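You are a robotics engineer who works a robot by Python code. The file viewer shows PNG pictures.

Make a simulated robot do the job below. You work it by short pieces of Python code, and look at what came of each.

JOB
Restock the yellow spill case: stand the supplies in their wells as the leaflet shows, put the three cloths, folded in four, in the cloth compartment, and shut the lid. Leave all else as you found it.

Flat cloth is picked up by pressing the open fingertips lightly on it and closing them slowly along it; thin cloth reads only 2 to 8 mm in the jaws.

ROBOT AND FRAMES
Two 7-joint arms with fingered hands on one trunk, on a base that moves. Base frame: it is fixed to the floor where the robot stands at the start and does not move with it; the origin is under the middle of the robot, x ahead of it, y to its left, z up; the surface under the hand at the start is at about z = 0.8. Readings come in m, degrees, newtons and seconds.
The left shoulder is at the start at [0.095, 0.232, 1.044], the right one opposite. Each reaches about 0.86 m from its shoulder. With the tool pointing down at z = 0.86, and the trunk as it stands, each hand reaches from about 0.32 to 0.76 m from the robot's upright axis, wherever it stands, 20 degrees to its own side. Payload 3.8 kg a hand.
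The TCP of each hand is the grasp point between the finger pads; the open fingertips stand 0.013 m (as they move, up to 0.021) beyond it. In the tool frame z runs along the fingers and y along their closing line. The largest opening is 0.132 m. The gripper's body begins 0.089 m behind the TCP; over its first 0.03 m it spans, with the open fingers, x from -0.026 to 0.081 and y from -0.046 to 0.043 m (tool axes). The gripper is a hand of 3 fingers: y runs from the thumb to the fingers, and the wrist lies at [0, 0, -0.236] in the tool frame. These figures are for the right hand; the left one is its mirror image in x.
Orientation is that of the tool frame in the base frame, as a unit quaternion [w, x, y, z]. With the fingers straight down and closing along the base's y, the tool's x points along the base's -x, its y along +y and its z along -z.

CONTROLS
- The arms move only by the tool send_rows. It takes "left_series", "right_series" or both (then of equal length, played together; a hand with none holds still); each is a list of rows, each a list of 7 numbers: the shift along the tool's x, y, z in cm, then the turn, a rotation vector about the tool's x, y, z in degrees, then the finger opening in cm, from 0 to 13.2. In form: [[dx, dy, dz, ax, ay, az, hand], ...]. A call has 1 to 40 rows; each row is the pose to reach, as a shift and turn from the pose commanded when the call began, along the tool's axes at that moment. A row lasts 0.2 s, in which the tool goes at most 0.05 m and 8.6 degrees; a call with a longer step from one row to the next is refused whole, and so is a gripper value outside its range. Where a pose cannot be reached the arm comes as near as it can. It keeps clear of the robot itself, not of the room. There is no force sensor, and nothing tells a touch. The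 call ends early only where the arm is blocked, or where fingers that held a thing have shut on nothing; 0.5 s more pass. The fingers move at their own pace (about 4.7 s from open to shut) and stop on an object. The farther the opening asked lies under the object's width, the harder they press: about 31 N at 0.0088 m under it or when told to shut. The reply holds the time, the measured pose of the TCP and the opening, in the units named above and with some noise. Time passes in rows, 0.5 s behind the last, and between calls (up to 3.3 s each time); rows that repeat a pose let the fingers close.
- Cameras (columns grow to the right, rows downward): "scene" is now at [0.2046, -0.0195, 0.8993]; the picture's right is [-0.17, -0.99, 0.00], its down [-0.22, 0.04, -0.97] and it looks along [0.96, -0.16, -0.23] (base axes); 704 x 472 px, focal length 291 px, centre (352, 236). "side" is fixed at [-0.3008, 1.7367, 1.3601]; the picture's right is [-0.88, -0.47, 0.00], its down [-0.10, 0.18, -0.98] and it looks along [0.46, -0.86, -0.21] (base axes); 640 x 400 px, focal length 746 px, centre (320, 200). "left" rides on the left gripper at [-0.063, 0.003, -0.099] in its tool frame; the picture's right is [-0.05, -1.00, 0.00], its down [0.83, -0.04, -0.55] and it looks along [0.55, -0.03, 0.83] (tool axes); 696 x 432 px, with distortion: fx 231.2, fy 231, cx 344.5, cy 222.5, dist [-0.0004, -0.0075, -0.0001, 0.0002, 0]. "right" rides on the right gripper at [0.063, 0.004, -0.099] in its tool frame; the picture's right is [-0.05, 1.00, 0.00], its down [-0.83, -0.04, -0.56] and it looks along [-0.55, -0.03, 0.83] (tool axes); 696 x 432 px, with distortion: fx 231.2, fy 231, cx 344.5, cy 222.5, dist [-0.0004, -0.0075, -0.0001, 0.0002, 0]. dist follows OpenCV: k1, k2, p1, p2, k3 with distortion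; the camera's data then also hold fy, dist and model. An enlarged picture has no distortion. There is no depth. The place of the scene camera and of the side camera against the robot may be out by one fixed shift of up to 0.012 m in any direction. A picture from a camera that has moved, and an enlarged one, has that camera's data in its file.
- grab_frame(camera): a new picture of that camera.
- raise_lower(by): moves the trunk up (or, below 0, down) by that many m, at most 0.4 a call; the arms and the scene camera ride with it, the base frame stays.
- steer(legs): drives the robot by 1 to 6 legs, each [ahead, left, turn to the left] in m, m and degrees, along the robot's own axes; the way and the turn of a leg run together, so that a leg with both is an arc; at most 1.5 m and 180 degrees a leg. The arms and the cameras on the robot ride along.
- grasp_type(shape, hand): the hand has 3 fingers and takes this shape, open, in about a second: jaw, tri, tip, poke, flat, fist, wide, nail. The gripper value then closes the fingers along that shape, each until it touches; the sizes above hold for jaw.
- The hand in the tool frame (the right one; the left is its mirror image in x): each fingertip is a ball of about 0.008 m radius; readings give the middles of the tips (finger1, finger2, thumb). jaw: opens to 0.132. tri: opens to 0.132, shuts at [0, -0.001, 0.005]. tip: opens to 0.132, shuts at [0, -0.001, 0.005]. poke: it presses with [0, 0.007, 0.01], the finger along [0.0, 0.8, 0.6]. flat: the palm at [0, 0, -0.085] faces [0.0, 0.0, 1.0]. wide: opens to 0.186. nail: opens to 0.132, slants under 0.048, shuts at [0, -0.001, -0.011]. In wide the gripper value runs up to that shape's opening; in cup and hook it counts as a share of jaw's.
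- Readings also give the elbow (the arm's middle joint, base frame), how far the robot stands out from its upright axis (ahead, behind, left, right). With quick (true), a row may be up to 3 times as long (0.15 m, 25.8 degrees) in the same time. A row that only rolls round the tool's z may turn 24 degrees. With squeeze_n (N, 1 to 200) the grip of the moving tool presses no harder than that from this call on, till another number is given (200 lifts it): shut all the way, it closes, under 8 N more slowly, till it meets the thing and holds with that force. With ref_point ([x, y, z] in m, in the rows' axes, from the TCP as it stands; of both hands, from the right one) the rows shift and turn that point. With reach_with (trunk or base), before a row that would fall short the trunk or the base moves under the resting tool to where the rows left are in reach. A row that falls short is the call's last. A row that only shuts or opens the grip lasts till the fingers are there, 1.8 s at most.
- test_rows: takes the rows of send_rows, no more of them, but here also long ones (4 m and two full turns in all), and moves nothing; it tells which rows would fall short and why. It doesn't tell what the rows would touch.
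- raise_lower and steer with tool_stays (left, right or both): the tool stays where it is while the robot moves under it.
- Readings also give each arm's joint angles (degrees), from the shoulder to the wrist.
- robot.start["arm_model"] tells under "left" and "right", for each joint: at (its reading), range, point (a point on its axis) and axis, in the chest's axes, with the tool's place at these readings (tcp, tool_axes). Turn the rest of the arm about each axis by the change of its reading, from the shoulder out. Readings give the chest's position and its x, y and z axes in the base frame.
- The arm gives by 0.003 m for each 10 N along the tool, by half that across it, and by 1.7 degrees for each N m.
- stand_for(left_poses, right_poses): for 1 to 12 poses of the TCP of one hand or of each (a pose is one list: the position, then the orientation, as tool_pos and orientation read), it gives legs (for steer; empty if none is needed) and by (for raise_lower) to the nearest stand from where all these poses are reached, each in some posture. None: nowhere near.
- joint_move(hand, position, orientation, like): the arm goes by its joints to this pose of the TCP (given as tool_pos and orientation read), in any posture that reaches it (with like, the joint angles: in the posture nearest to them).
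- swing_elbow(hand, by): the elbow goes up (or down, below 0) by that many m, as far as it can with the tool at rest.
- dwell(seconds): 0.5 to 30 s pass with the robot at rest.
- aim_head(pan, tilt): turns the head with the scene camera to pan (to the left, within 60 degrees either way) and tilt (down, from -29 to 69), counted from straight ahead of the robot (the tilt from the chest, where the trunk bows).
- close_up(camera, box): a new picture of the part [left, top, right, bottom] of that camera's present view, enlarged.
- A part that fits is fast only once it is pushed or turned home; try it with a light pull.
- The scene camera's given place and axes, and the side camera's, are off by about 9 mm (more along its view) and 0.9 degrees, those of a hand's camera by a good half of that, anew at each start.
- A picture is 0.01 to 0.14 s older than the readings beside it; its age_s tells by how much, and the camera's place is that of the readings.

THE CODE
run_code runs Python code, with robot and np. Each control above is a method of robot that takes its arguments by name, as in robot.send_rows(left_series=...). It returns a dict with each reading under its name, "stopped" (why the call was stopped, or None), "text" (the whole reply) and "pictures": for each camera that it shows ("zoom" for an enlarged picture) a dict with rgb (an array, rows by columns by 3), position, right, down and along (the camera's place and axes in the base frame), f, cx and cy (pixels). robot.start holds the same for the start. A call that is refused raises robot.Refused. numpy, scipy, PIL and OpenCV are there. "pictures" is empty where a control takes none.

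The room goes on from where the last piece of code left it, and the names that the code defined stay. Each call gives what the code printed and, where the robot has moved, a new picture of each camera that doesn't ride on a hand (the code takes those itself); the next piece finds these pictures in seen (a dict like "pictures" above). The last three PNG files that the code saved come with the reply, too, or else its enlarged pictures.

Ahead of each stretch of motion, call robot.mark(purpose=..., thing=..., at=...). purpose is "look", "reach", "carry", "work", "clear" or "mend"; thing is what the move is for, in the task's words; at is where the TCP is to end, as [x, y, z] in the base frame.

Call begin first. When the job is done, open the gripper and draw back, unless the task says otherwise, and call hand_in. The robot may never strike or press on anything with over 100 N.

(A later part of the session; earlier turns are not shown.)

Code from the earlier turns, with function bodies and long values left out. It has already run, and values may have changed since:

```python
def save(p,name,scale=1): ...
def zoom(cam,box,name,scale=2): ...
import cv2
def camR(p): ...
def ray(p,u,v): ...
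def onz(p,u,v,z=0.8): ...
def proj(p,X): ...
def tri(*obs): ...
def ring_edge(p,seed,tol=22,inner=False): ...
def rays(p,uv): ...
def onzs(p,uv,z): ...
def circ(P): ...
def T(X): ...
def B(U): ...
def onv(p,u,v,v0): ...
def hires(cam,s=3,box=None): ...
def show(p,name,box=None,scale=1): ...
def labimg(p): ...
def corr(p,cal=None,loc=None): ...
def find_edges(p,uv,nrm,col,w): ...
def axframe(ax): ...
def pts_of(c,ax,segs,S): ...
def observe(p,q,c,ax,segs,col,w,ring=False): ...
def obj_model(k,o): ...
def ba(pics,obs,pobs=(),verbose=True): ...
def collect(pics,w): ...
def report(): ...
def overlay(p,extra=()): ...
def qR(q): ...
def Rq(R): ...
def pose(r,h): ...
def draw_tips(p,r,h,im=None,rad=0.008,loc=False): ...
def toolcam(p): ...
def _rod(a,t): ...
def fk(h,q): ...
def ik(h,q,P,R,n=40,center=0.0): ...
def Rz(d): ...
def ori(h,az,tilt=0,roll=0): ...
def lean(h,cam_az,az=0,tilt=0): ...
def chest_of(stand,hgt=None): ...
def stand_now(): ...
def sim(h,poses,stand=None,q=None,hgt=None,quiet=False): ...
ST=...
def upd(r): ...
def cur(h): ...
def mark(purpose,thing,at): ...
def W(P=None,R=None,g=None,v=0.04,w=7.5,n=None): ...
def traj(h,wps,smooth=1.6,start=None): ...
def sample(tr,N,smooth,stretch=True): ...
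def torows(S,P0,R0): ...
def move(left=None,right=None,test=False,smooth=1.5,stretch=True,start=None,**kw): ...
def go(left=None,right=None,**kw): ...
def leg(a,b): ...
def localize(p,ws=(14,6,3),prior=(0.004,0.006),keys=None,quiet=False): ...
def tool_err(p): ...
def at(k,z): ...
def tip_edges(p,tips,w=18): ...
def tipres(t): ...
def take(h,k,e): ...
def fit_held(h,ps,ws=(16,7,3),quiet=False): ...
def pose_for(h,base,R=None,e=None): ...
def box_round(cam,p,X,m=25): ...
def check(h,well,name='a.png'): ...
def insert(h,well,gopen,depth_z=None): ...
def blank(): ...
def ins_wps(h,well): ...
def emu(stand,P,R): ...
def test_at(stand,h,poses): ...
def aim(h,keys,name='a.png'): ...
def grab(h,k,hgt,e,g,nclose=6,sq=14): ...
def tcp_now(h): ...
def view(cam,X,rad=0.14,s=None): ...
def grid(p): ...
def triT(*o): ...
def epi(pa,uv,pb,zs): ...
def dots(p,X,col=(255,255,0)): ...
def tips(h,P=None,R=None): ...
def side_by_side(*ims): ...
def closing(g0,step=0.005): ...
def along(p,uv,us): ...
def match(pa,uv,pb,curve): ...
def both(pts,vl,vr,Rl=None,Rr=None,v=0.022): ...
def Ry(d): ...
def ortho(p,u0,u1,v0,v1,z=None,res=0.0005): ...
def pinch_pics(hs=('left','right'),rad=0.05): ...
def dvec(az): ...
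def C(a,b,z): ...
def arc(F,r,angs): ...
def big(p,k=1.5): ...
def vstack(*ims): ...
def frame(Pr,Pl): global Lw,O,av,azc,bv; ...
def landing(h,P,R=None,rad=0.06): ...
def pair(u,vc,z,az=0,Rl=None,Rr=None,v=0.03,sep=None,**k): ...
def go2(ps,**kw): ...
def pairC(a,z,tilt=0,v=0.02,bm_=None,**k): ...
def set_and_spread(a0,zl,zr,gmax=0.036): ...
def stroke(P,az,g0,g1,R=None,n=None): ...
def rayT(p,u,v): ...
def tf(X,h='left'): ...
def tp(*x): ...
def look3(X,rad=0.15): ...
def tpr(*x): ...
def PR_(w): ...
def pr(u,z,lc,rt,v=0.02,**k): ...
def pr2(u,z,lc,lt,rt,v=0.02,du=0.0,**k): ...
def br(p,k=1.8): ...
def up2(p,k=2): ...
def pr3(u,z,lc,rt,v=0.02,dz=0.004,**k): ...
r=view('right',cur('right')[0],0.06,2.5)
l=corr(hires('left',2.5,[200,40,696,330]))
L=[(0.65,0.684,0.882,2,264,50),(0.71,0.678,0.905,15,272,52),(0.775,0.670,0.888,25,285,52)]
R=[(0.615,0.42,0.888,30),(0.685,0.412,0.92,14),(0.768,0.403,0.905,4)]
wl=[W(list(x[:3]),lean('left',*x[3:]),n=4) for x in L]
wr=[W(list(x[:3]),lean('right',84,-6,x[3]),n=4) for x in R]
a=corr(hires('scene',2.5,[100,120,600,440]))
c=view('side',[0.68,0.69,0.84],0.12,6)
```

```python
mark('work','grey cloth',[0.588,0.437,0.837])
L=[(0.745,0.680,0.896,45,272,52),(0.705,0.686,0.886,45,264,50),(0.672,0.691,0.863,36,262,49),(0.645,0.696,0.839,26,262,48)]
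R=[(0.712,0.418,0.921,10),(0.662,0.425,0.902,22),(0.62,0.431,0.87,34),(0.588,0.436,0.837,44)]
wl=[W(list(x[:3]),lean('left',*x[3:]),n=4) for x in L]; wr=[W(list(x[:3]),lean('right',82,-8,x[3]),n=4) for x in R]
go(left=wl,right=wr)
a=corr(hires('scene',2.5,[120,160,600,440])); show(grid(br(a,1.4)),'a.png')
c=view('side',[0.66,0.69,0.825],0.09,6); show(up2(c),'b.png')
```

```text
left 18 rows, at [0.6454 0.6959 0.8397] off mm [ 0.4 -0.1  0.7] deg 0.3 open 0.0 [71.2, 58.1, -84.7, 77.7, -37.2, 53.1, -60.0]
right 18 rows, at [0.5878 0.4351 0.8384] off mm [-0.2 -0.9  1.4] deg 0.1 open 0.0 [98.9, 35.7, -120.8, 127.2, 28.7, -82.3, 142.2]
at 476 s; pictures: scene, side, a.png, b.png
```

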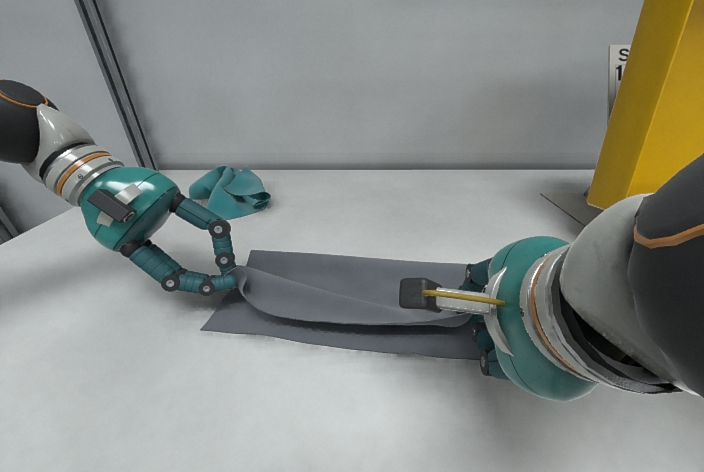

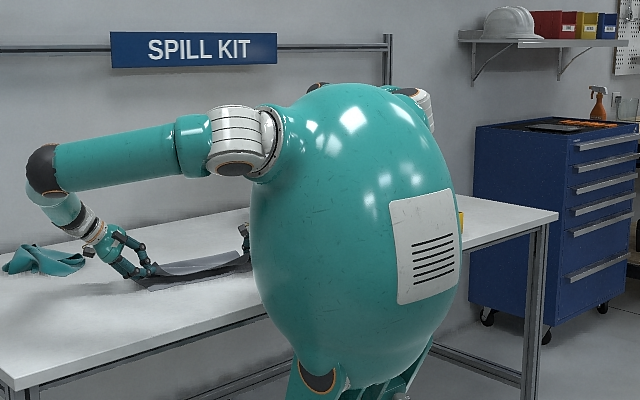

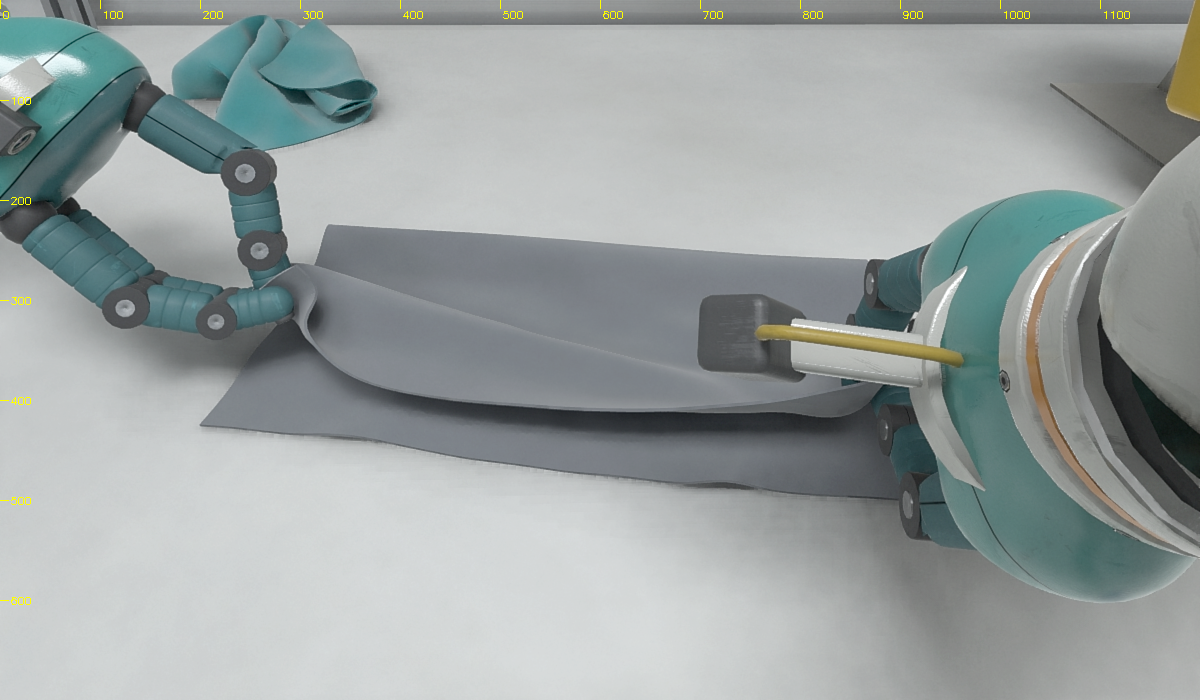

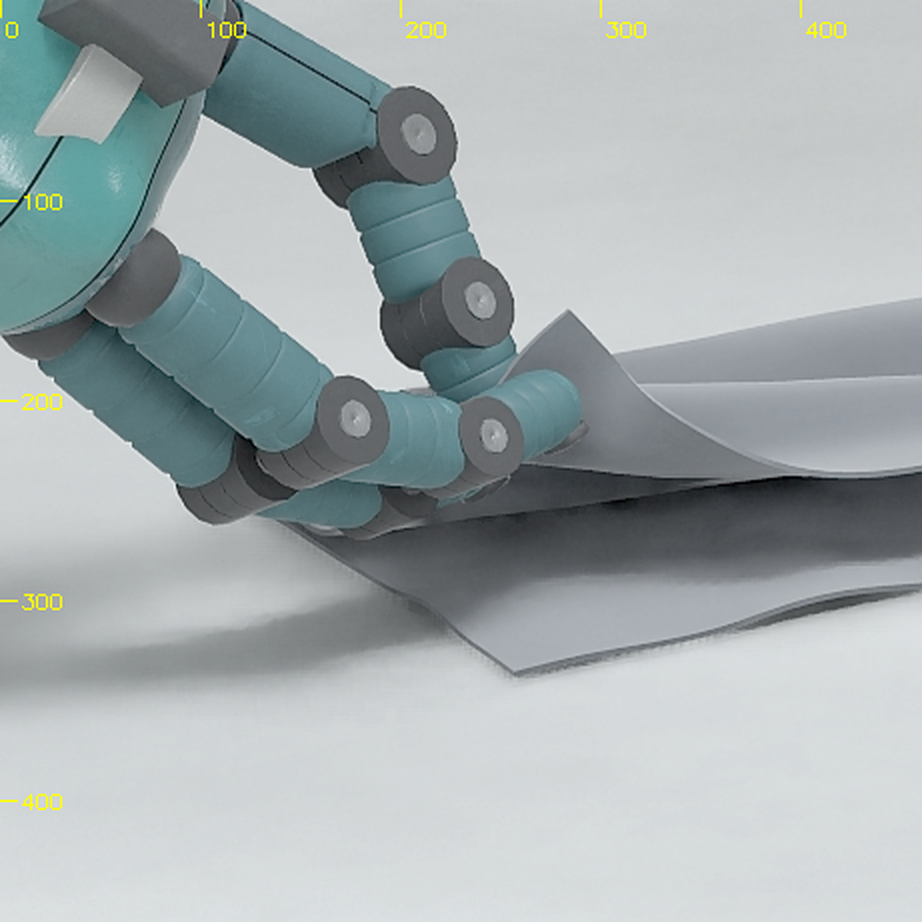

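```python
for nm,uv,z in [('foldL',(328,225),0.808),('foldM',(600,240),0.808),('foldR',(865,260),0.808),('hemL',(200,426),0.806),('hemM',(560,470),0.806),('hemR',(895,498),0.806)]:
    print(nm,T(onz(a,*uv,z)).round(4))
print(tips('left').round(4), tips('right').round(4))
```

```text
foldL [0.7441 0.7038 0.808 ]
foldM [0.7263 0.5428 0.808 ]
foldR [0.7051 0.398  0.808 ]
hemL [0.5951 0.7142 0.806 ]
hemM [0.5717 0.563  0.806 ]
hemR [0.5579 0.4368 0.806 ]
[[0.653  0.6981 0.8278]
 [0.6335 0.6903 0.8401]
 [0.6454 0.6929 0.8382]] [[0.5956 0.4456 0.8365]
 [0.5908 0.4219 0.8371]
 [0.5885 0.4352 0.8336]]
at 476 s; pictures: none, as the robot has not moved
```

```python
Pl,Rl=cur('left'); Pr,Rr=cur('right')
mark('clear','grey cloth',[0.585,0.39,0.90])
wl=[W(Pl+[-0.004,0,0],Rl,g=0.024,n=2),W(Pl+[-0.016,0.024,0.004],Rl,g=0.026,n=3),W([0.63,0.75,0.90],lean('left',20,270,38),g=0.03,n=4)]
wr=[W(Pr+[0,0,-0.002],Rr,g=0.024,n=2),W(Pr+[-0.006,-0.028,0.002],Rr,g=0.026,n=3),W([0.585,0.395,0.90],lean('right',100,10,27),g=0.04,n=4)]
go(left=wl,right=wr,smooth=0.6)
a=corr(hires('scene',2.5,[120,160,600,440])); show(grid(br(a,1.4)),'a.png')
show(ortho(br(a,1.4),0.50,0.78,0.36,0.76,z=0.808),'b.png')
```

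```text
left 10 rows, at [0.6296 0.7504 0.8987] off mm [-0.4  0.4 -1.3] deg 0.4 open 0.0296 [78.7, 73.6, -87.0, 95.8, -48.5, 48.5, -53.3]
right 10 rows, at [0.5853 0.3948 0.8997] off mm [ 0.3 -0.2 -0.3] deg 0.3 open 0.0405 [116.7, 58.2, -127.0, 132.6, 46.3, -47.7, 107.1]
at 479 s; pictures: scene, side, a.png, b.png
```

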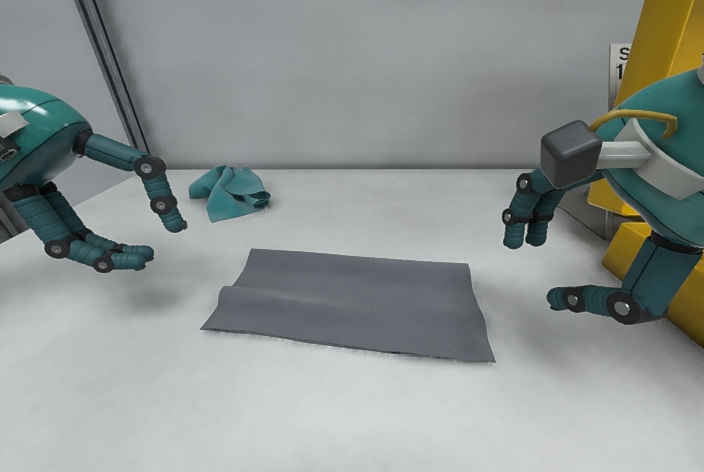

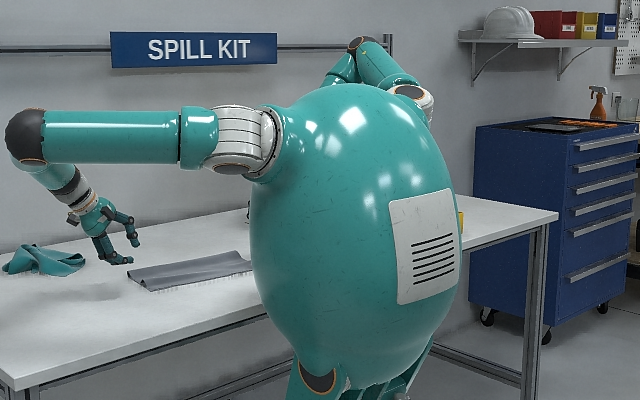

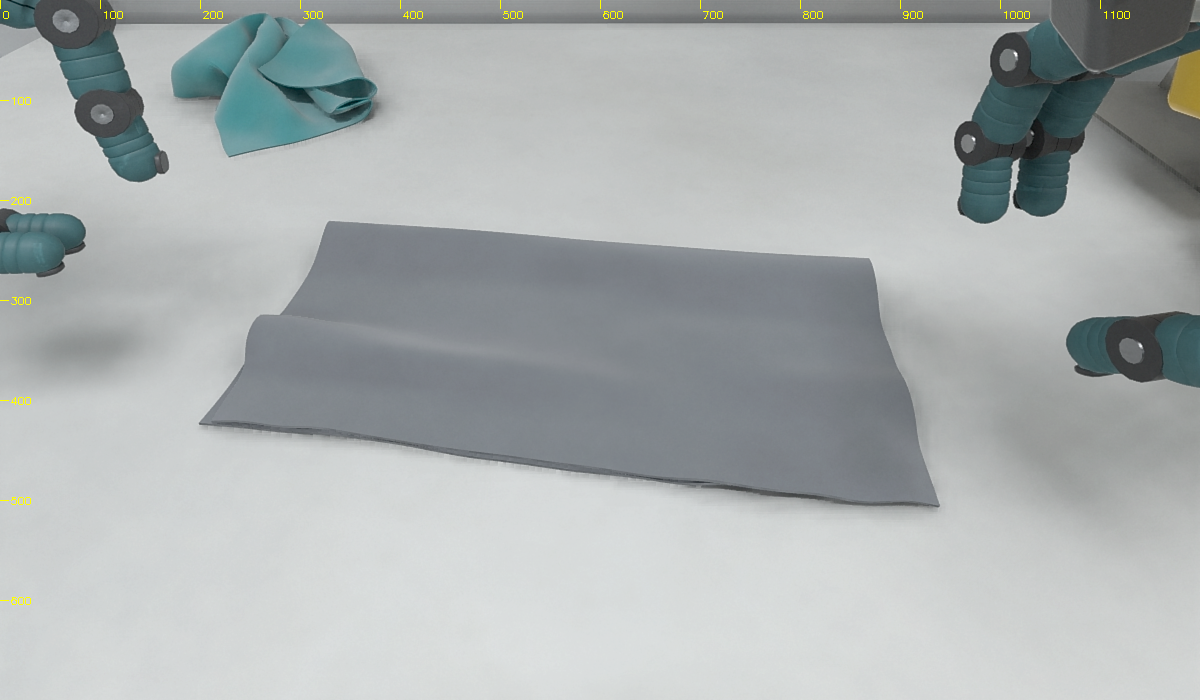

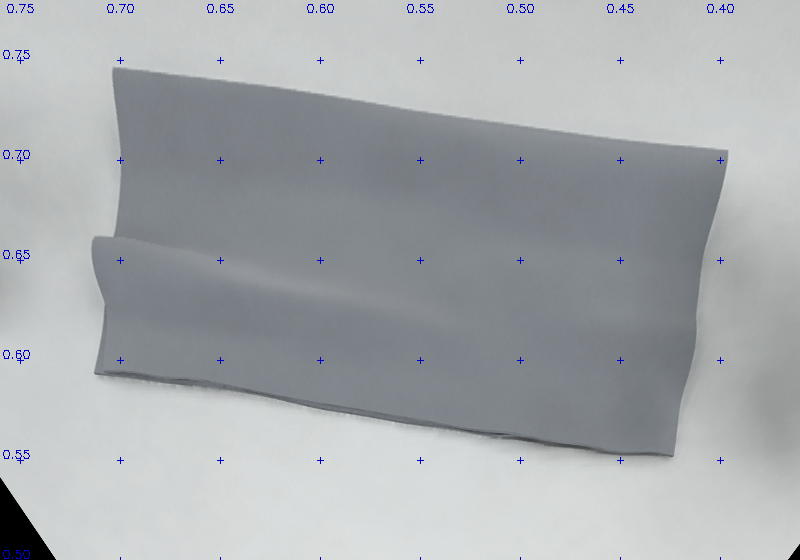

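```python
Rr=lean('right',172.5,0,0); Pm=np.array([0.649,0.556,0.8148])
mark('reach','grey cloth',Pm)
wr=[W([0.62,0.48,0.905],lean('right',145,20,10),g=0.06),W([0.649,0.556,0.875],Rr,g=0.06)]
wl=[W([0.74,0.82,0.96],lean('left',5,345,35),g=0.028,v=0.02)]
go(left=wl,right=wr)
p=corr(hires('right',2,[60,40,640,400])); im=ortho(br(p,1.4),0.54,0.76,0.37,0.74,z=0.808)
for t in tips('right',Pm,Rr): cv2.circle(im,(int((0.74-t[1])/0.0005),int((0.76-t[0])/0.0005)),5,(255,255,0),-1)
show(im,'a.png')
```

```text
left 12 rows, at [0.7403 0.8187 0.9611] off mm [ 0.3 -1.3  1.1] deg 0.3 open 0.0282 [97.3, 76.1, -99.7, 105.7, -108.1, 39.9, -22.3]
right 12 rows, at [0.6479 0.5556 0.8745] off mm [-1.1 -0.4 -0.5] deg 0.5 open 0.0598 [108.5, 25.8, -109.0, 77.9, 112.0, -60.2, -17.1]
at 482 s; pictures: scene, side, a.png
```

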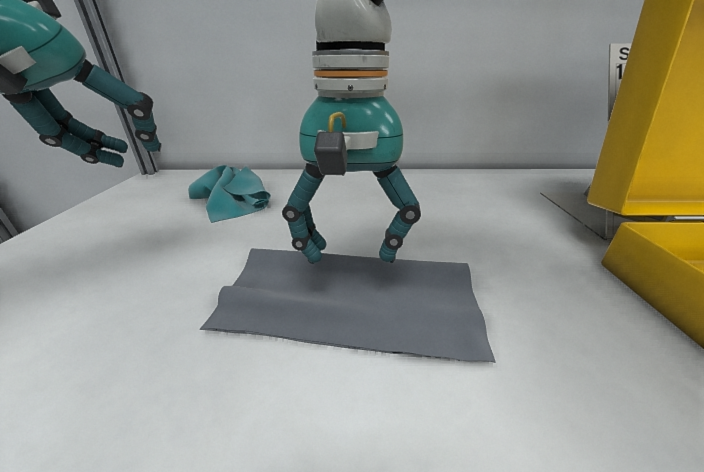

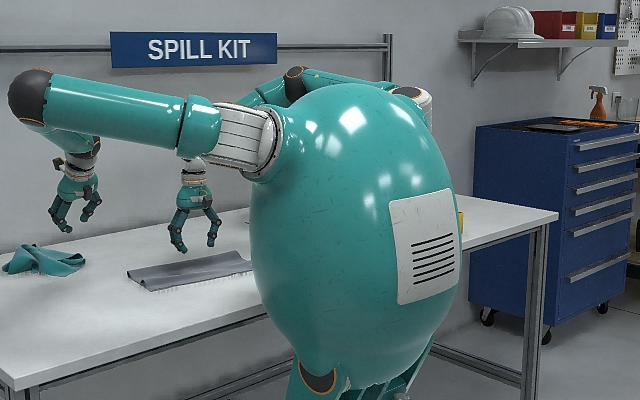

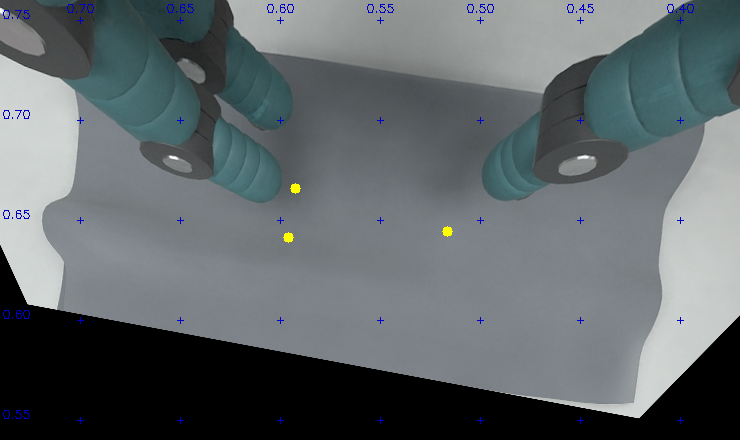

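```python
Pm=np.array([0.649,0.561,0.8148])
go(right=[W(Pm+[0,0,0.012],Rr,v=0.016),W(Pm,Rr,v=0.005)],smooth=0.6)
mark('work','grey cloth',Pm)
gs=list(np.arange(0.055,0.004,-0.005)); Pm2=Pm-[0,0,0.0012]
cl=[W(Pm+(Pm2-Pm)*(i+1)/len(gs),Rr,g=float(g),n=1) for i,g in enumerate(gs)]+[W(g=0.0,n=2)]
go(right=cl,start={'right':(Pm,Rr)},squeeze_n=25,smooth=0.3)
print(ST['right_fingertips'])
a=view('scene',Pm,0.17); b=view('right',Pm,0.06,3)
show(side_by_side(br(a,1.4)['rgb'],br(b,1.4)['rgb']),'a.png')
```

```text
right 7 rows, at [0.6501 0.5619 0.8179] off mm [1.1 0.9 3.1] deg 0.3 open 0.0598 [103.0, 20.8, -111.4, 72.4, 109.4, -56.0, -17.3]
right 14 rows, at [0.6506 0.5618 0.8164] off mm [1.6 0.8 2.8] deg 0.2 open 0.0078 [102.8, 20.7, -111.4, 72.2, 109.3, -56.0, -17.4]
[[0.0117, 0.0064, 0.0031], [-0.0121, 0.0075, 0.0031], [0.0002, -0.0037, 0.0003]]
at 488 s; pictures: scene, side, a.png
```

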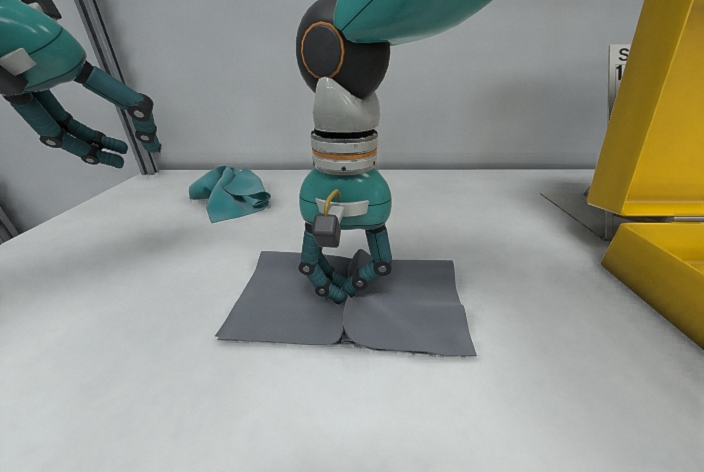

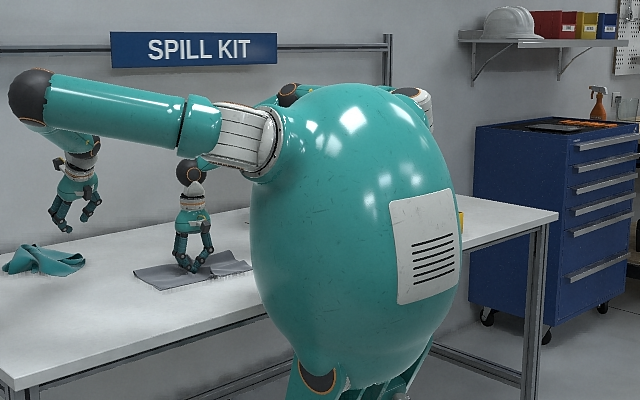

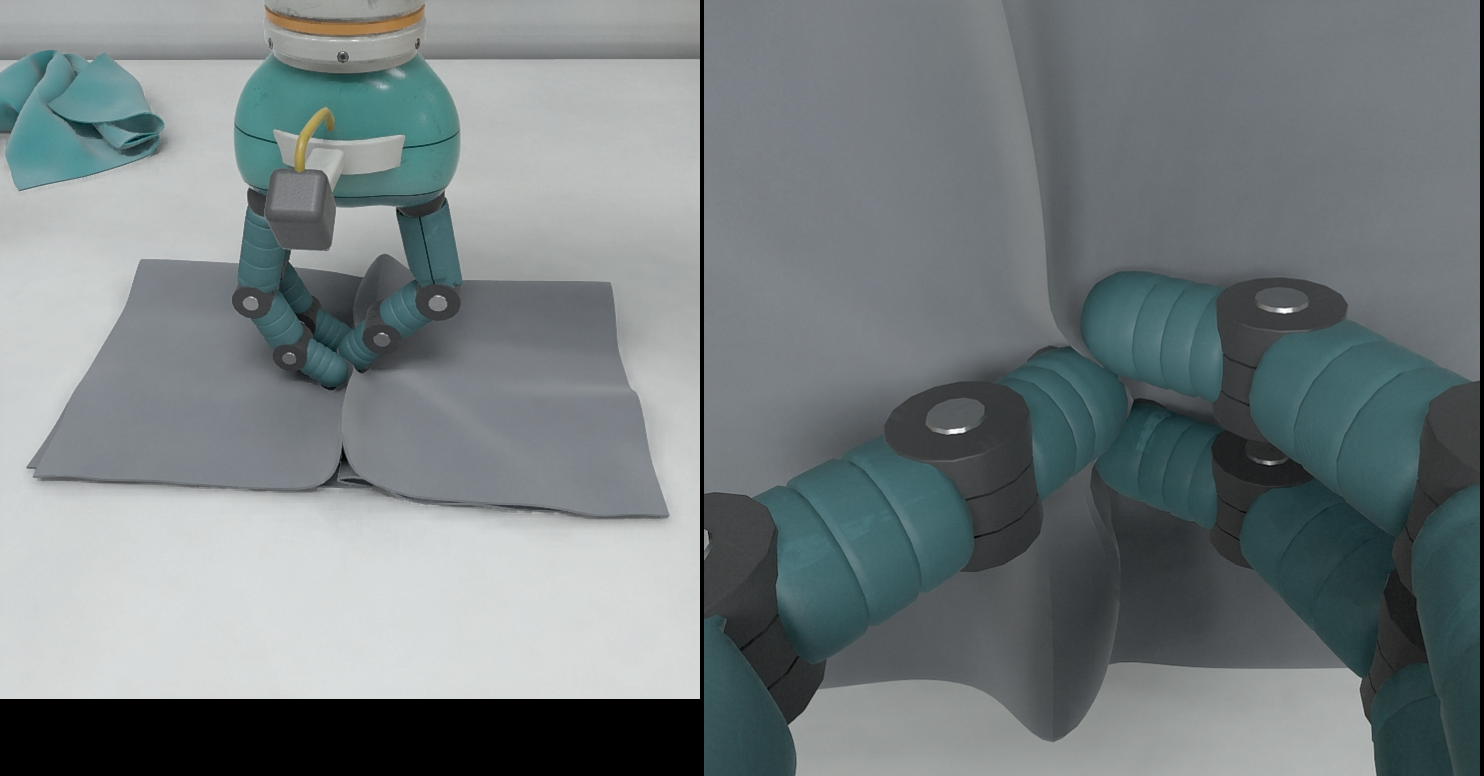

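```python
mark('mend','grey cloth',Pm+[0,0,0.035])
go(right=[W(Pm+[0,0,0.035],Rr,v=0.008)],start={'right':(Pm2,Rr)},squeeze_n=25,smooth=0.5)
a=view('scene',Pm,0.11); b=view('right',Pm+[0,0,0.01],0.08,3); c=view('side',Pm,0.14,6)
show(side_by_side(grid(br(a,1.4)),grid(br(b,1.4))),'a.png'); show(br(c),'b.png')
```

```text
right 6 rows, at [0.6501 0.5616 0.8503] off mm [1.1 0.6 0.5] deg 0.2 open 0.0075 [107.0, 23.0, -111.0, 75.5, 111.6, -57.6, -17.0]
at 490 s; pictures: scene, side, a.png, b.png
```

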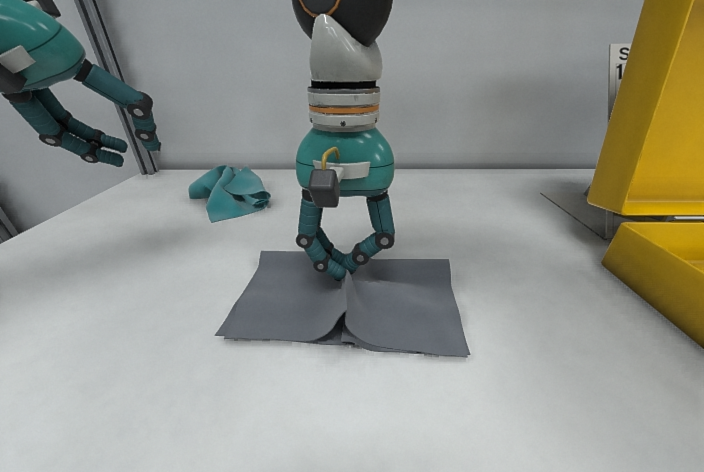

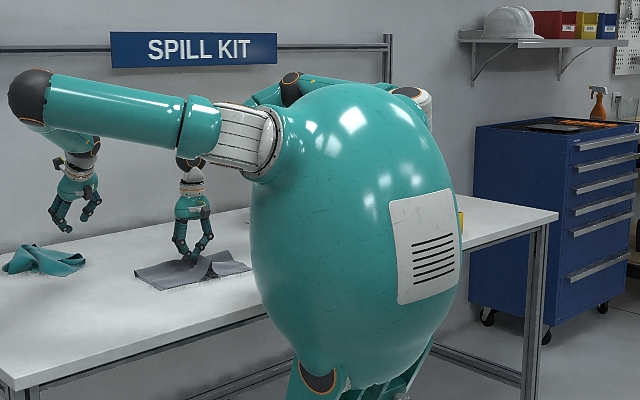

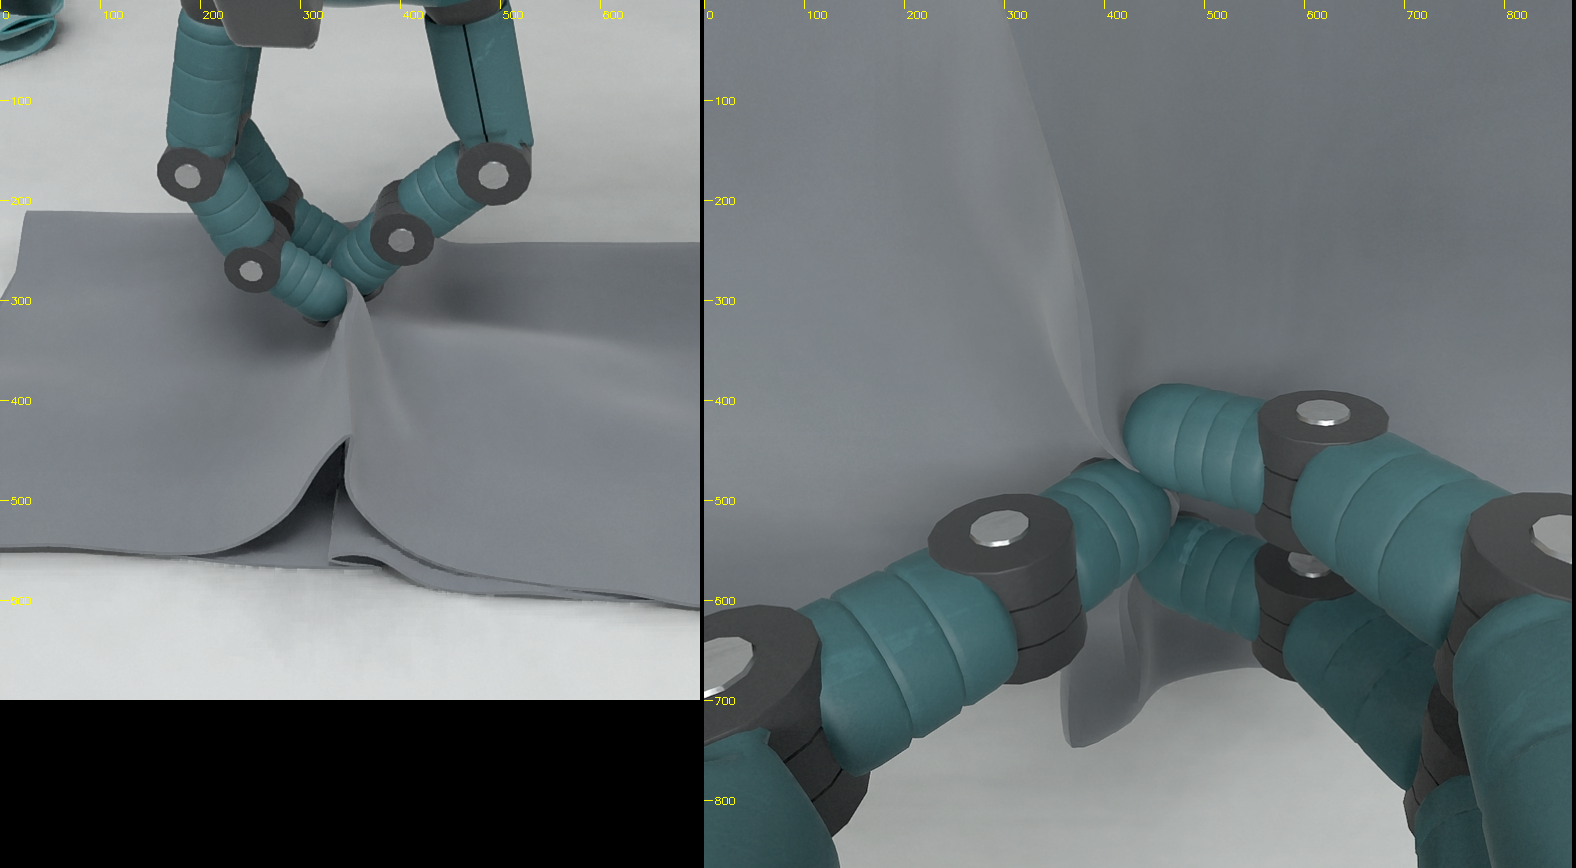

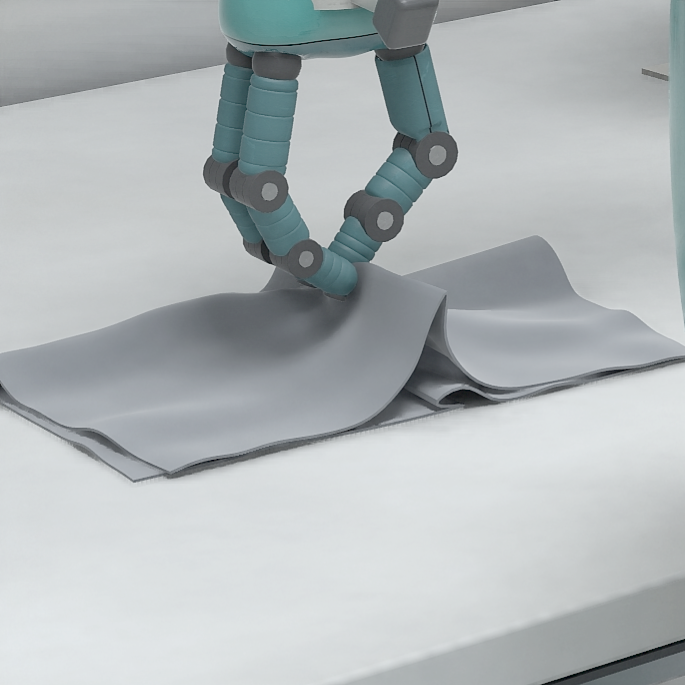

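```python
Pf=np.array([0.678,0.557,0.8165])
mark('mend','grey cloth',Pf)
go(right=[W([0.65,0.561,0.832],Rr,n=3),W([0.65,0.561,0.831],Rr,g=0.032,n=2),W([0.676,0.5575,0.829],Rr,g=0.032,n=3),W(Pf,Rr,n=3)],smooth=0.5)
a=view('scene',Pm,0.11); b=view('right',Pf,0.07,3); c=view('side',Pm,0.12,6)
show(side_by_side(grid(br(a,1.4)),grid(br(b,1.4))),'a.png'); show(br(c),'b.png')
```

```text
right 12 rows, at [0.6777 0.5575 0.8188] off mm [-0.3  0.5  2.3] deg 0.3 open 0.032 [101.2, 19.5, -109.6, 64.4, 110.8, -59.2, -24.1]
at 493 s; pictures: scene, side, a.png, b.png
```

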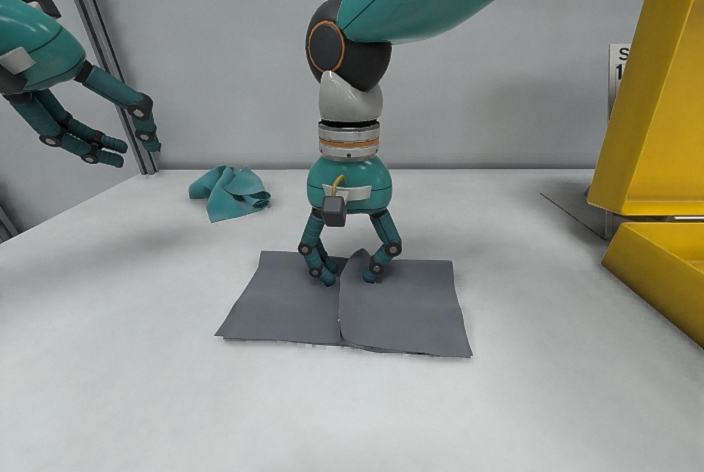

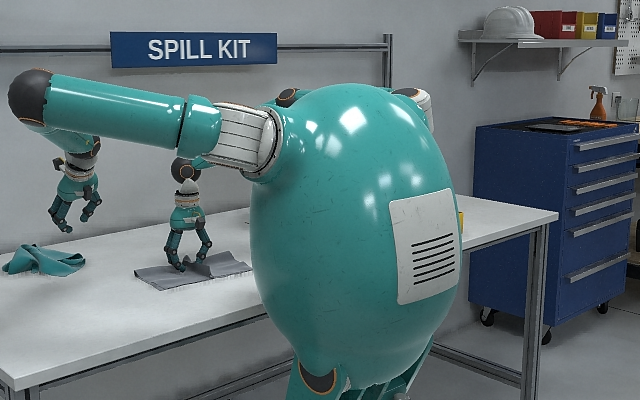

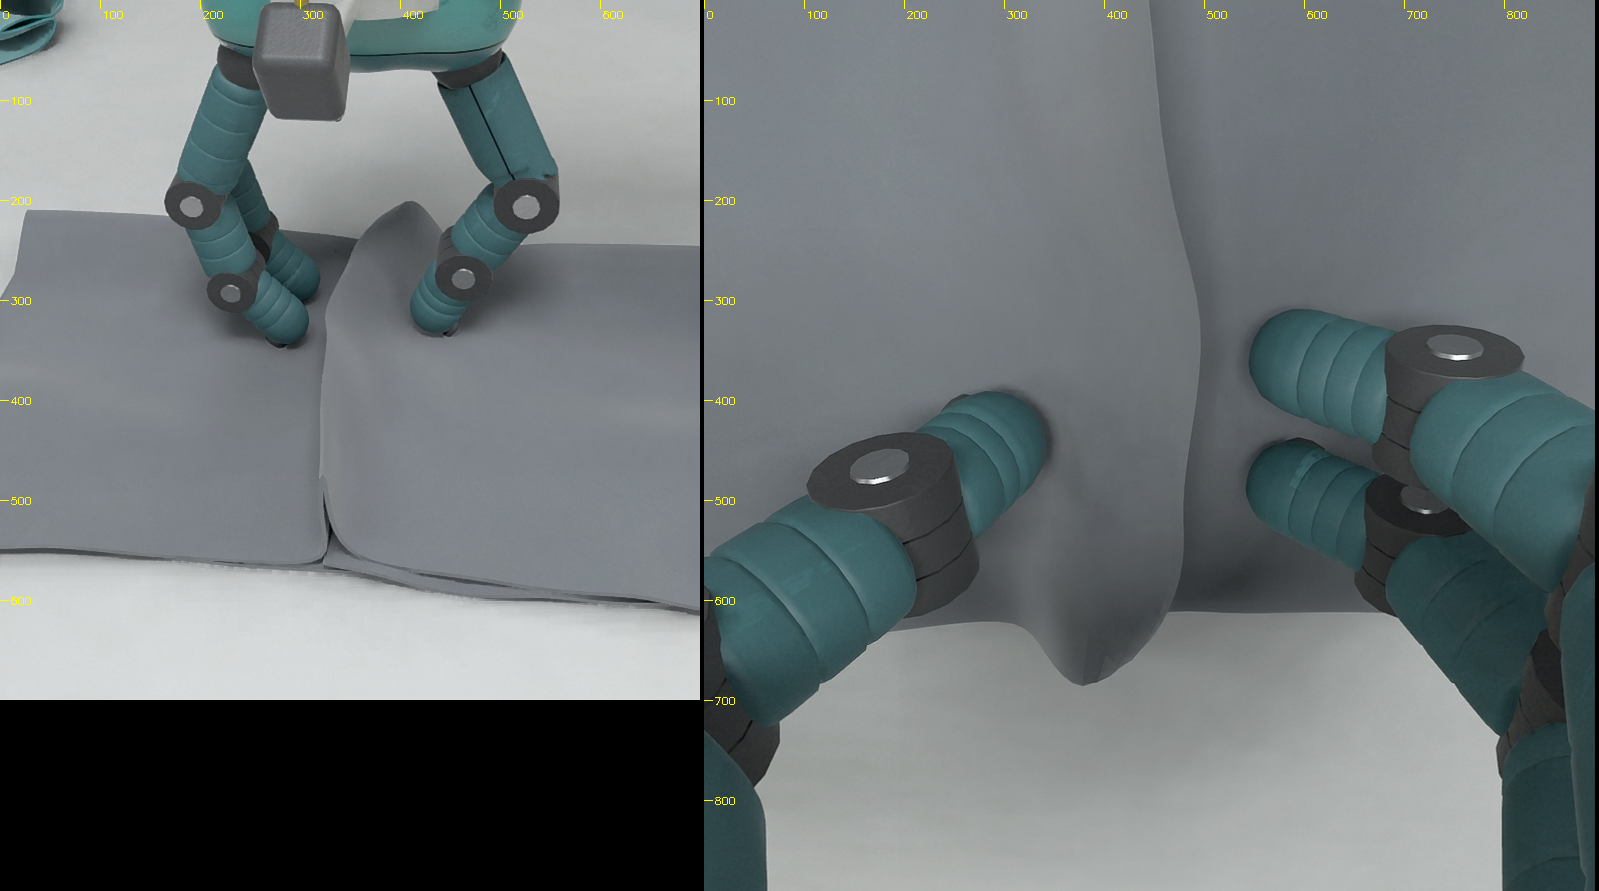

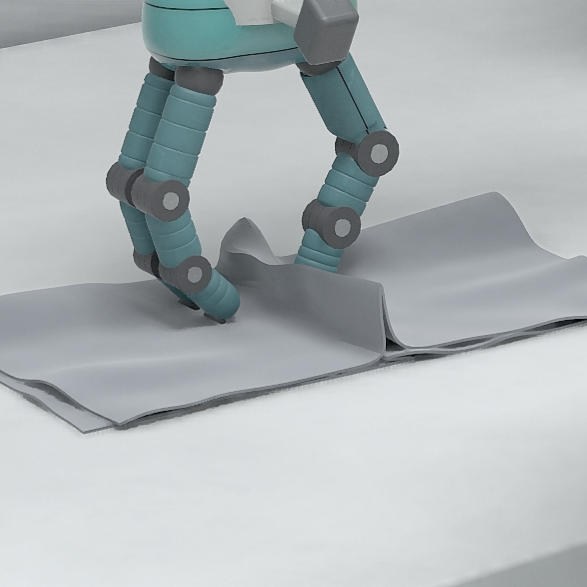

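```python
Pf2=Pf-[0,0,0.0012]
gs=list(np.arange(0.027,0.004,-0.005))
go(right=[W(Pf2,Rr,g=float(g),n=1) for g in gs]+[W(g=0.0,n=2)],start={'right':(Pf,Rr)},squeeze_n=25,smooth=0.3)
print(ST['right_fingertips'])
go(right=[W(Pf+[0,0,0.06],Rr,v=0.011)],start={'right':(Pf2,Rr)},smooth=0.5)
a=view('scene',Pm+[0,0,0.02],0.11); b=view('right',Pf+[0,0,0.04],0.07,3); c=view('side',Pm+[0,0,0.02],0.12,6)
show(side_by_side(grid(br(a,1.6)),grid(br(b,1.4))),'a.png'); show(br(c,2.0),'b.png')
```

```text
right 8 rows, at [0.6779 0.5571 0.8171] off mm [-0.1  0.1  1.8] deg 0.4 open 0.0105 [101.0, 19.5, -109.6, 64.3, 110.7, -59.0, -24.2]
[[0.0115, 0.0094, 0.0026], [-0.0114, 0.0079, 0.0036], [0.0, -0.007, -0.0003]]
right 7 rows, at [0.6779 0.557  0.8765] off mm [-0.1 -0.  -0. ] deg 0.4 open 0.0065 [106.7, 23.4, -107.7, 69.1, 113.3, -62.8, -23.3]
at 497 s; pictures: scene, side, a.png, b.png
```

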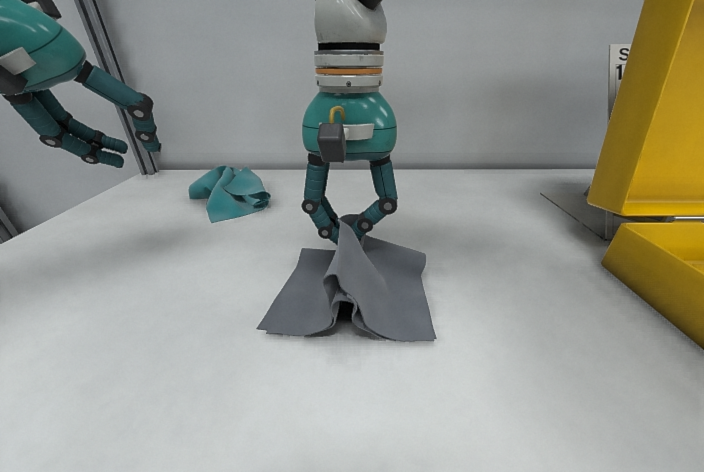

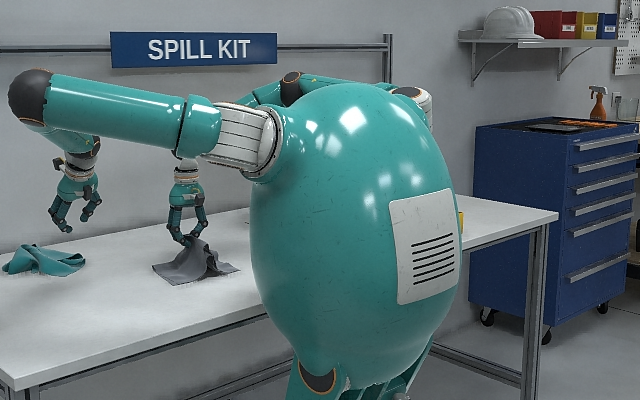

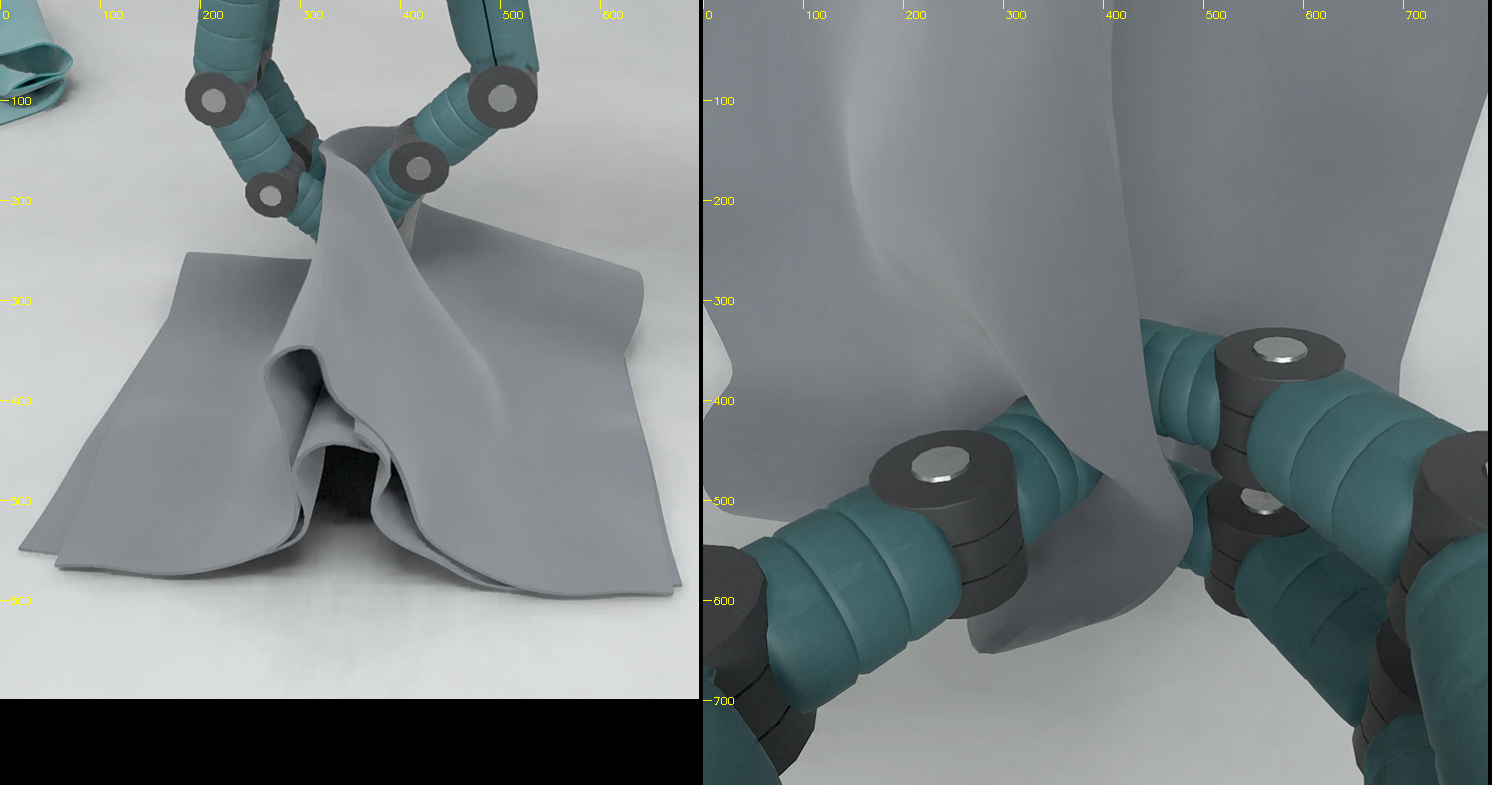

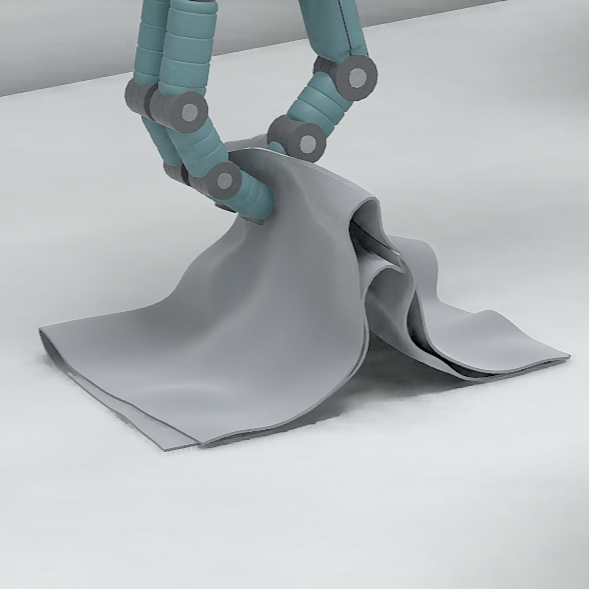

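```python
print(ST['right_fingertips'])
Pn=np.array([0.646,0.5615,0.8185])
mark('mend','grey cloth',Pn)
go(right=[W([0.678,0.557,0.856],Rr,n=3),W([0.676,0.557,0.853],Rr,g=0.042,n=2),W([0.655,0.560,0.836],Rr,g=0.046,n=2),W(Pn,Rr,g=0.046,n=3)],smooth=0.4)
a=view('scene',Pm+[0,0,0.02],0.11); b=view('right',Pn+[0,0,0.01],0.07,3); c=view('side',Pm+[0,0,0.02],0.12,6)
show(side_by_side(grid(br(a,1.6)),grid(br(b,1.4))),'a.png'); show(br(c,2.0),'b.png')
```

```text
[[0.0118, 0.0065, 0.0033], [-0.0125, 0.0067, 0.0031], [-0.0002, -0.0057, 0.0003]]
right 11 rows, at [0.6458 0.5614 0.8188] off mm [-0.2 -0.1  0.3] deg 0.3 open 0.0456 [103.5, 21.3, -111.5, 74.1, 108.8, -55.7, -16.0]
at 500 s; pictures: scene, side, a.png, b.png
```

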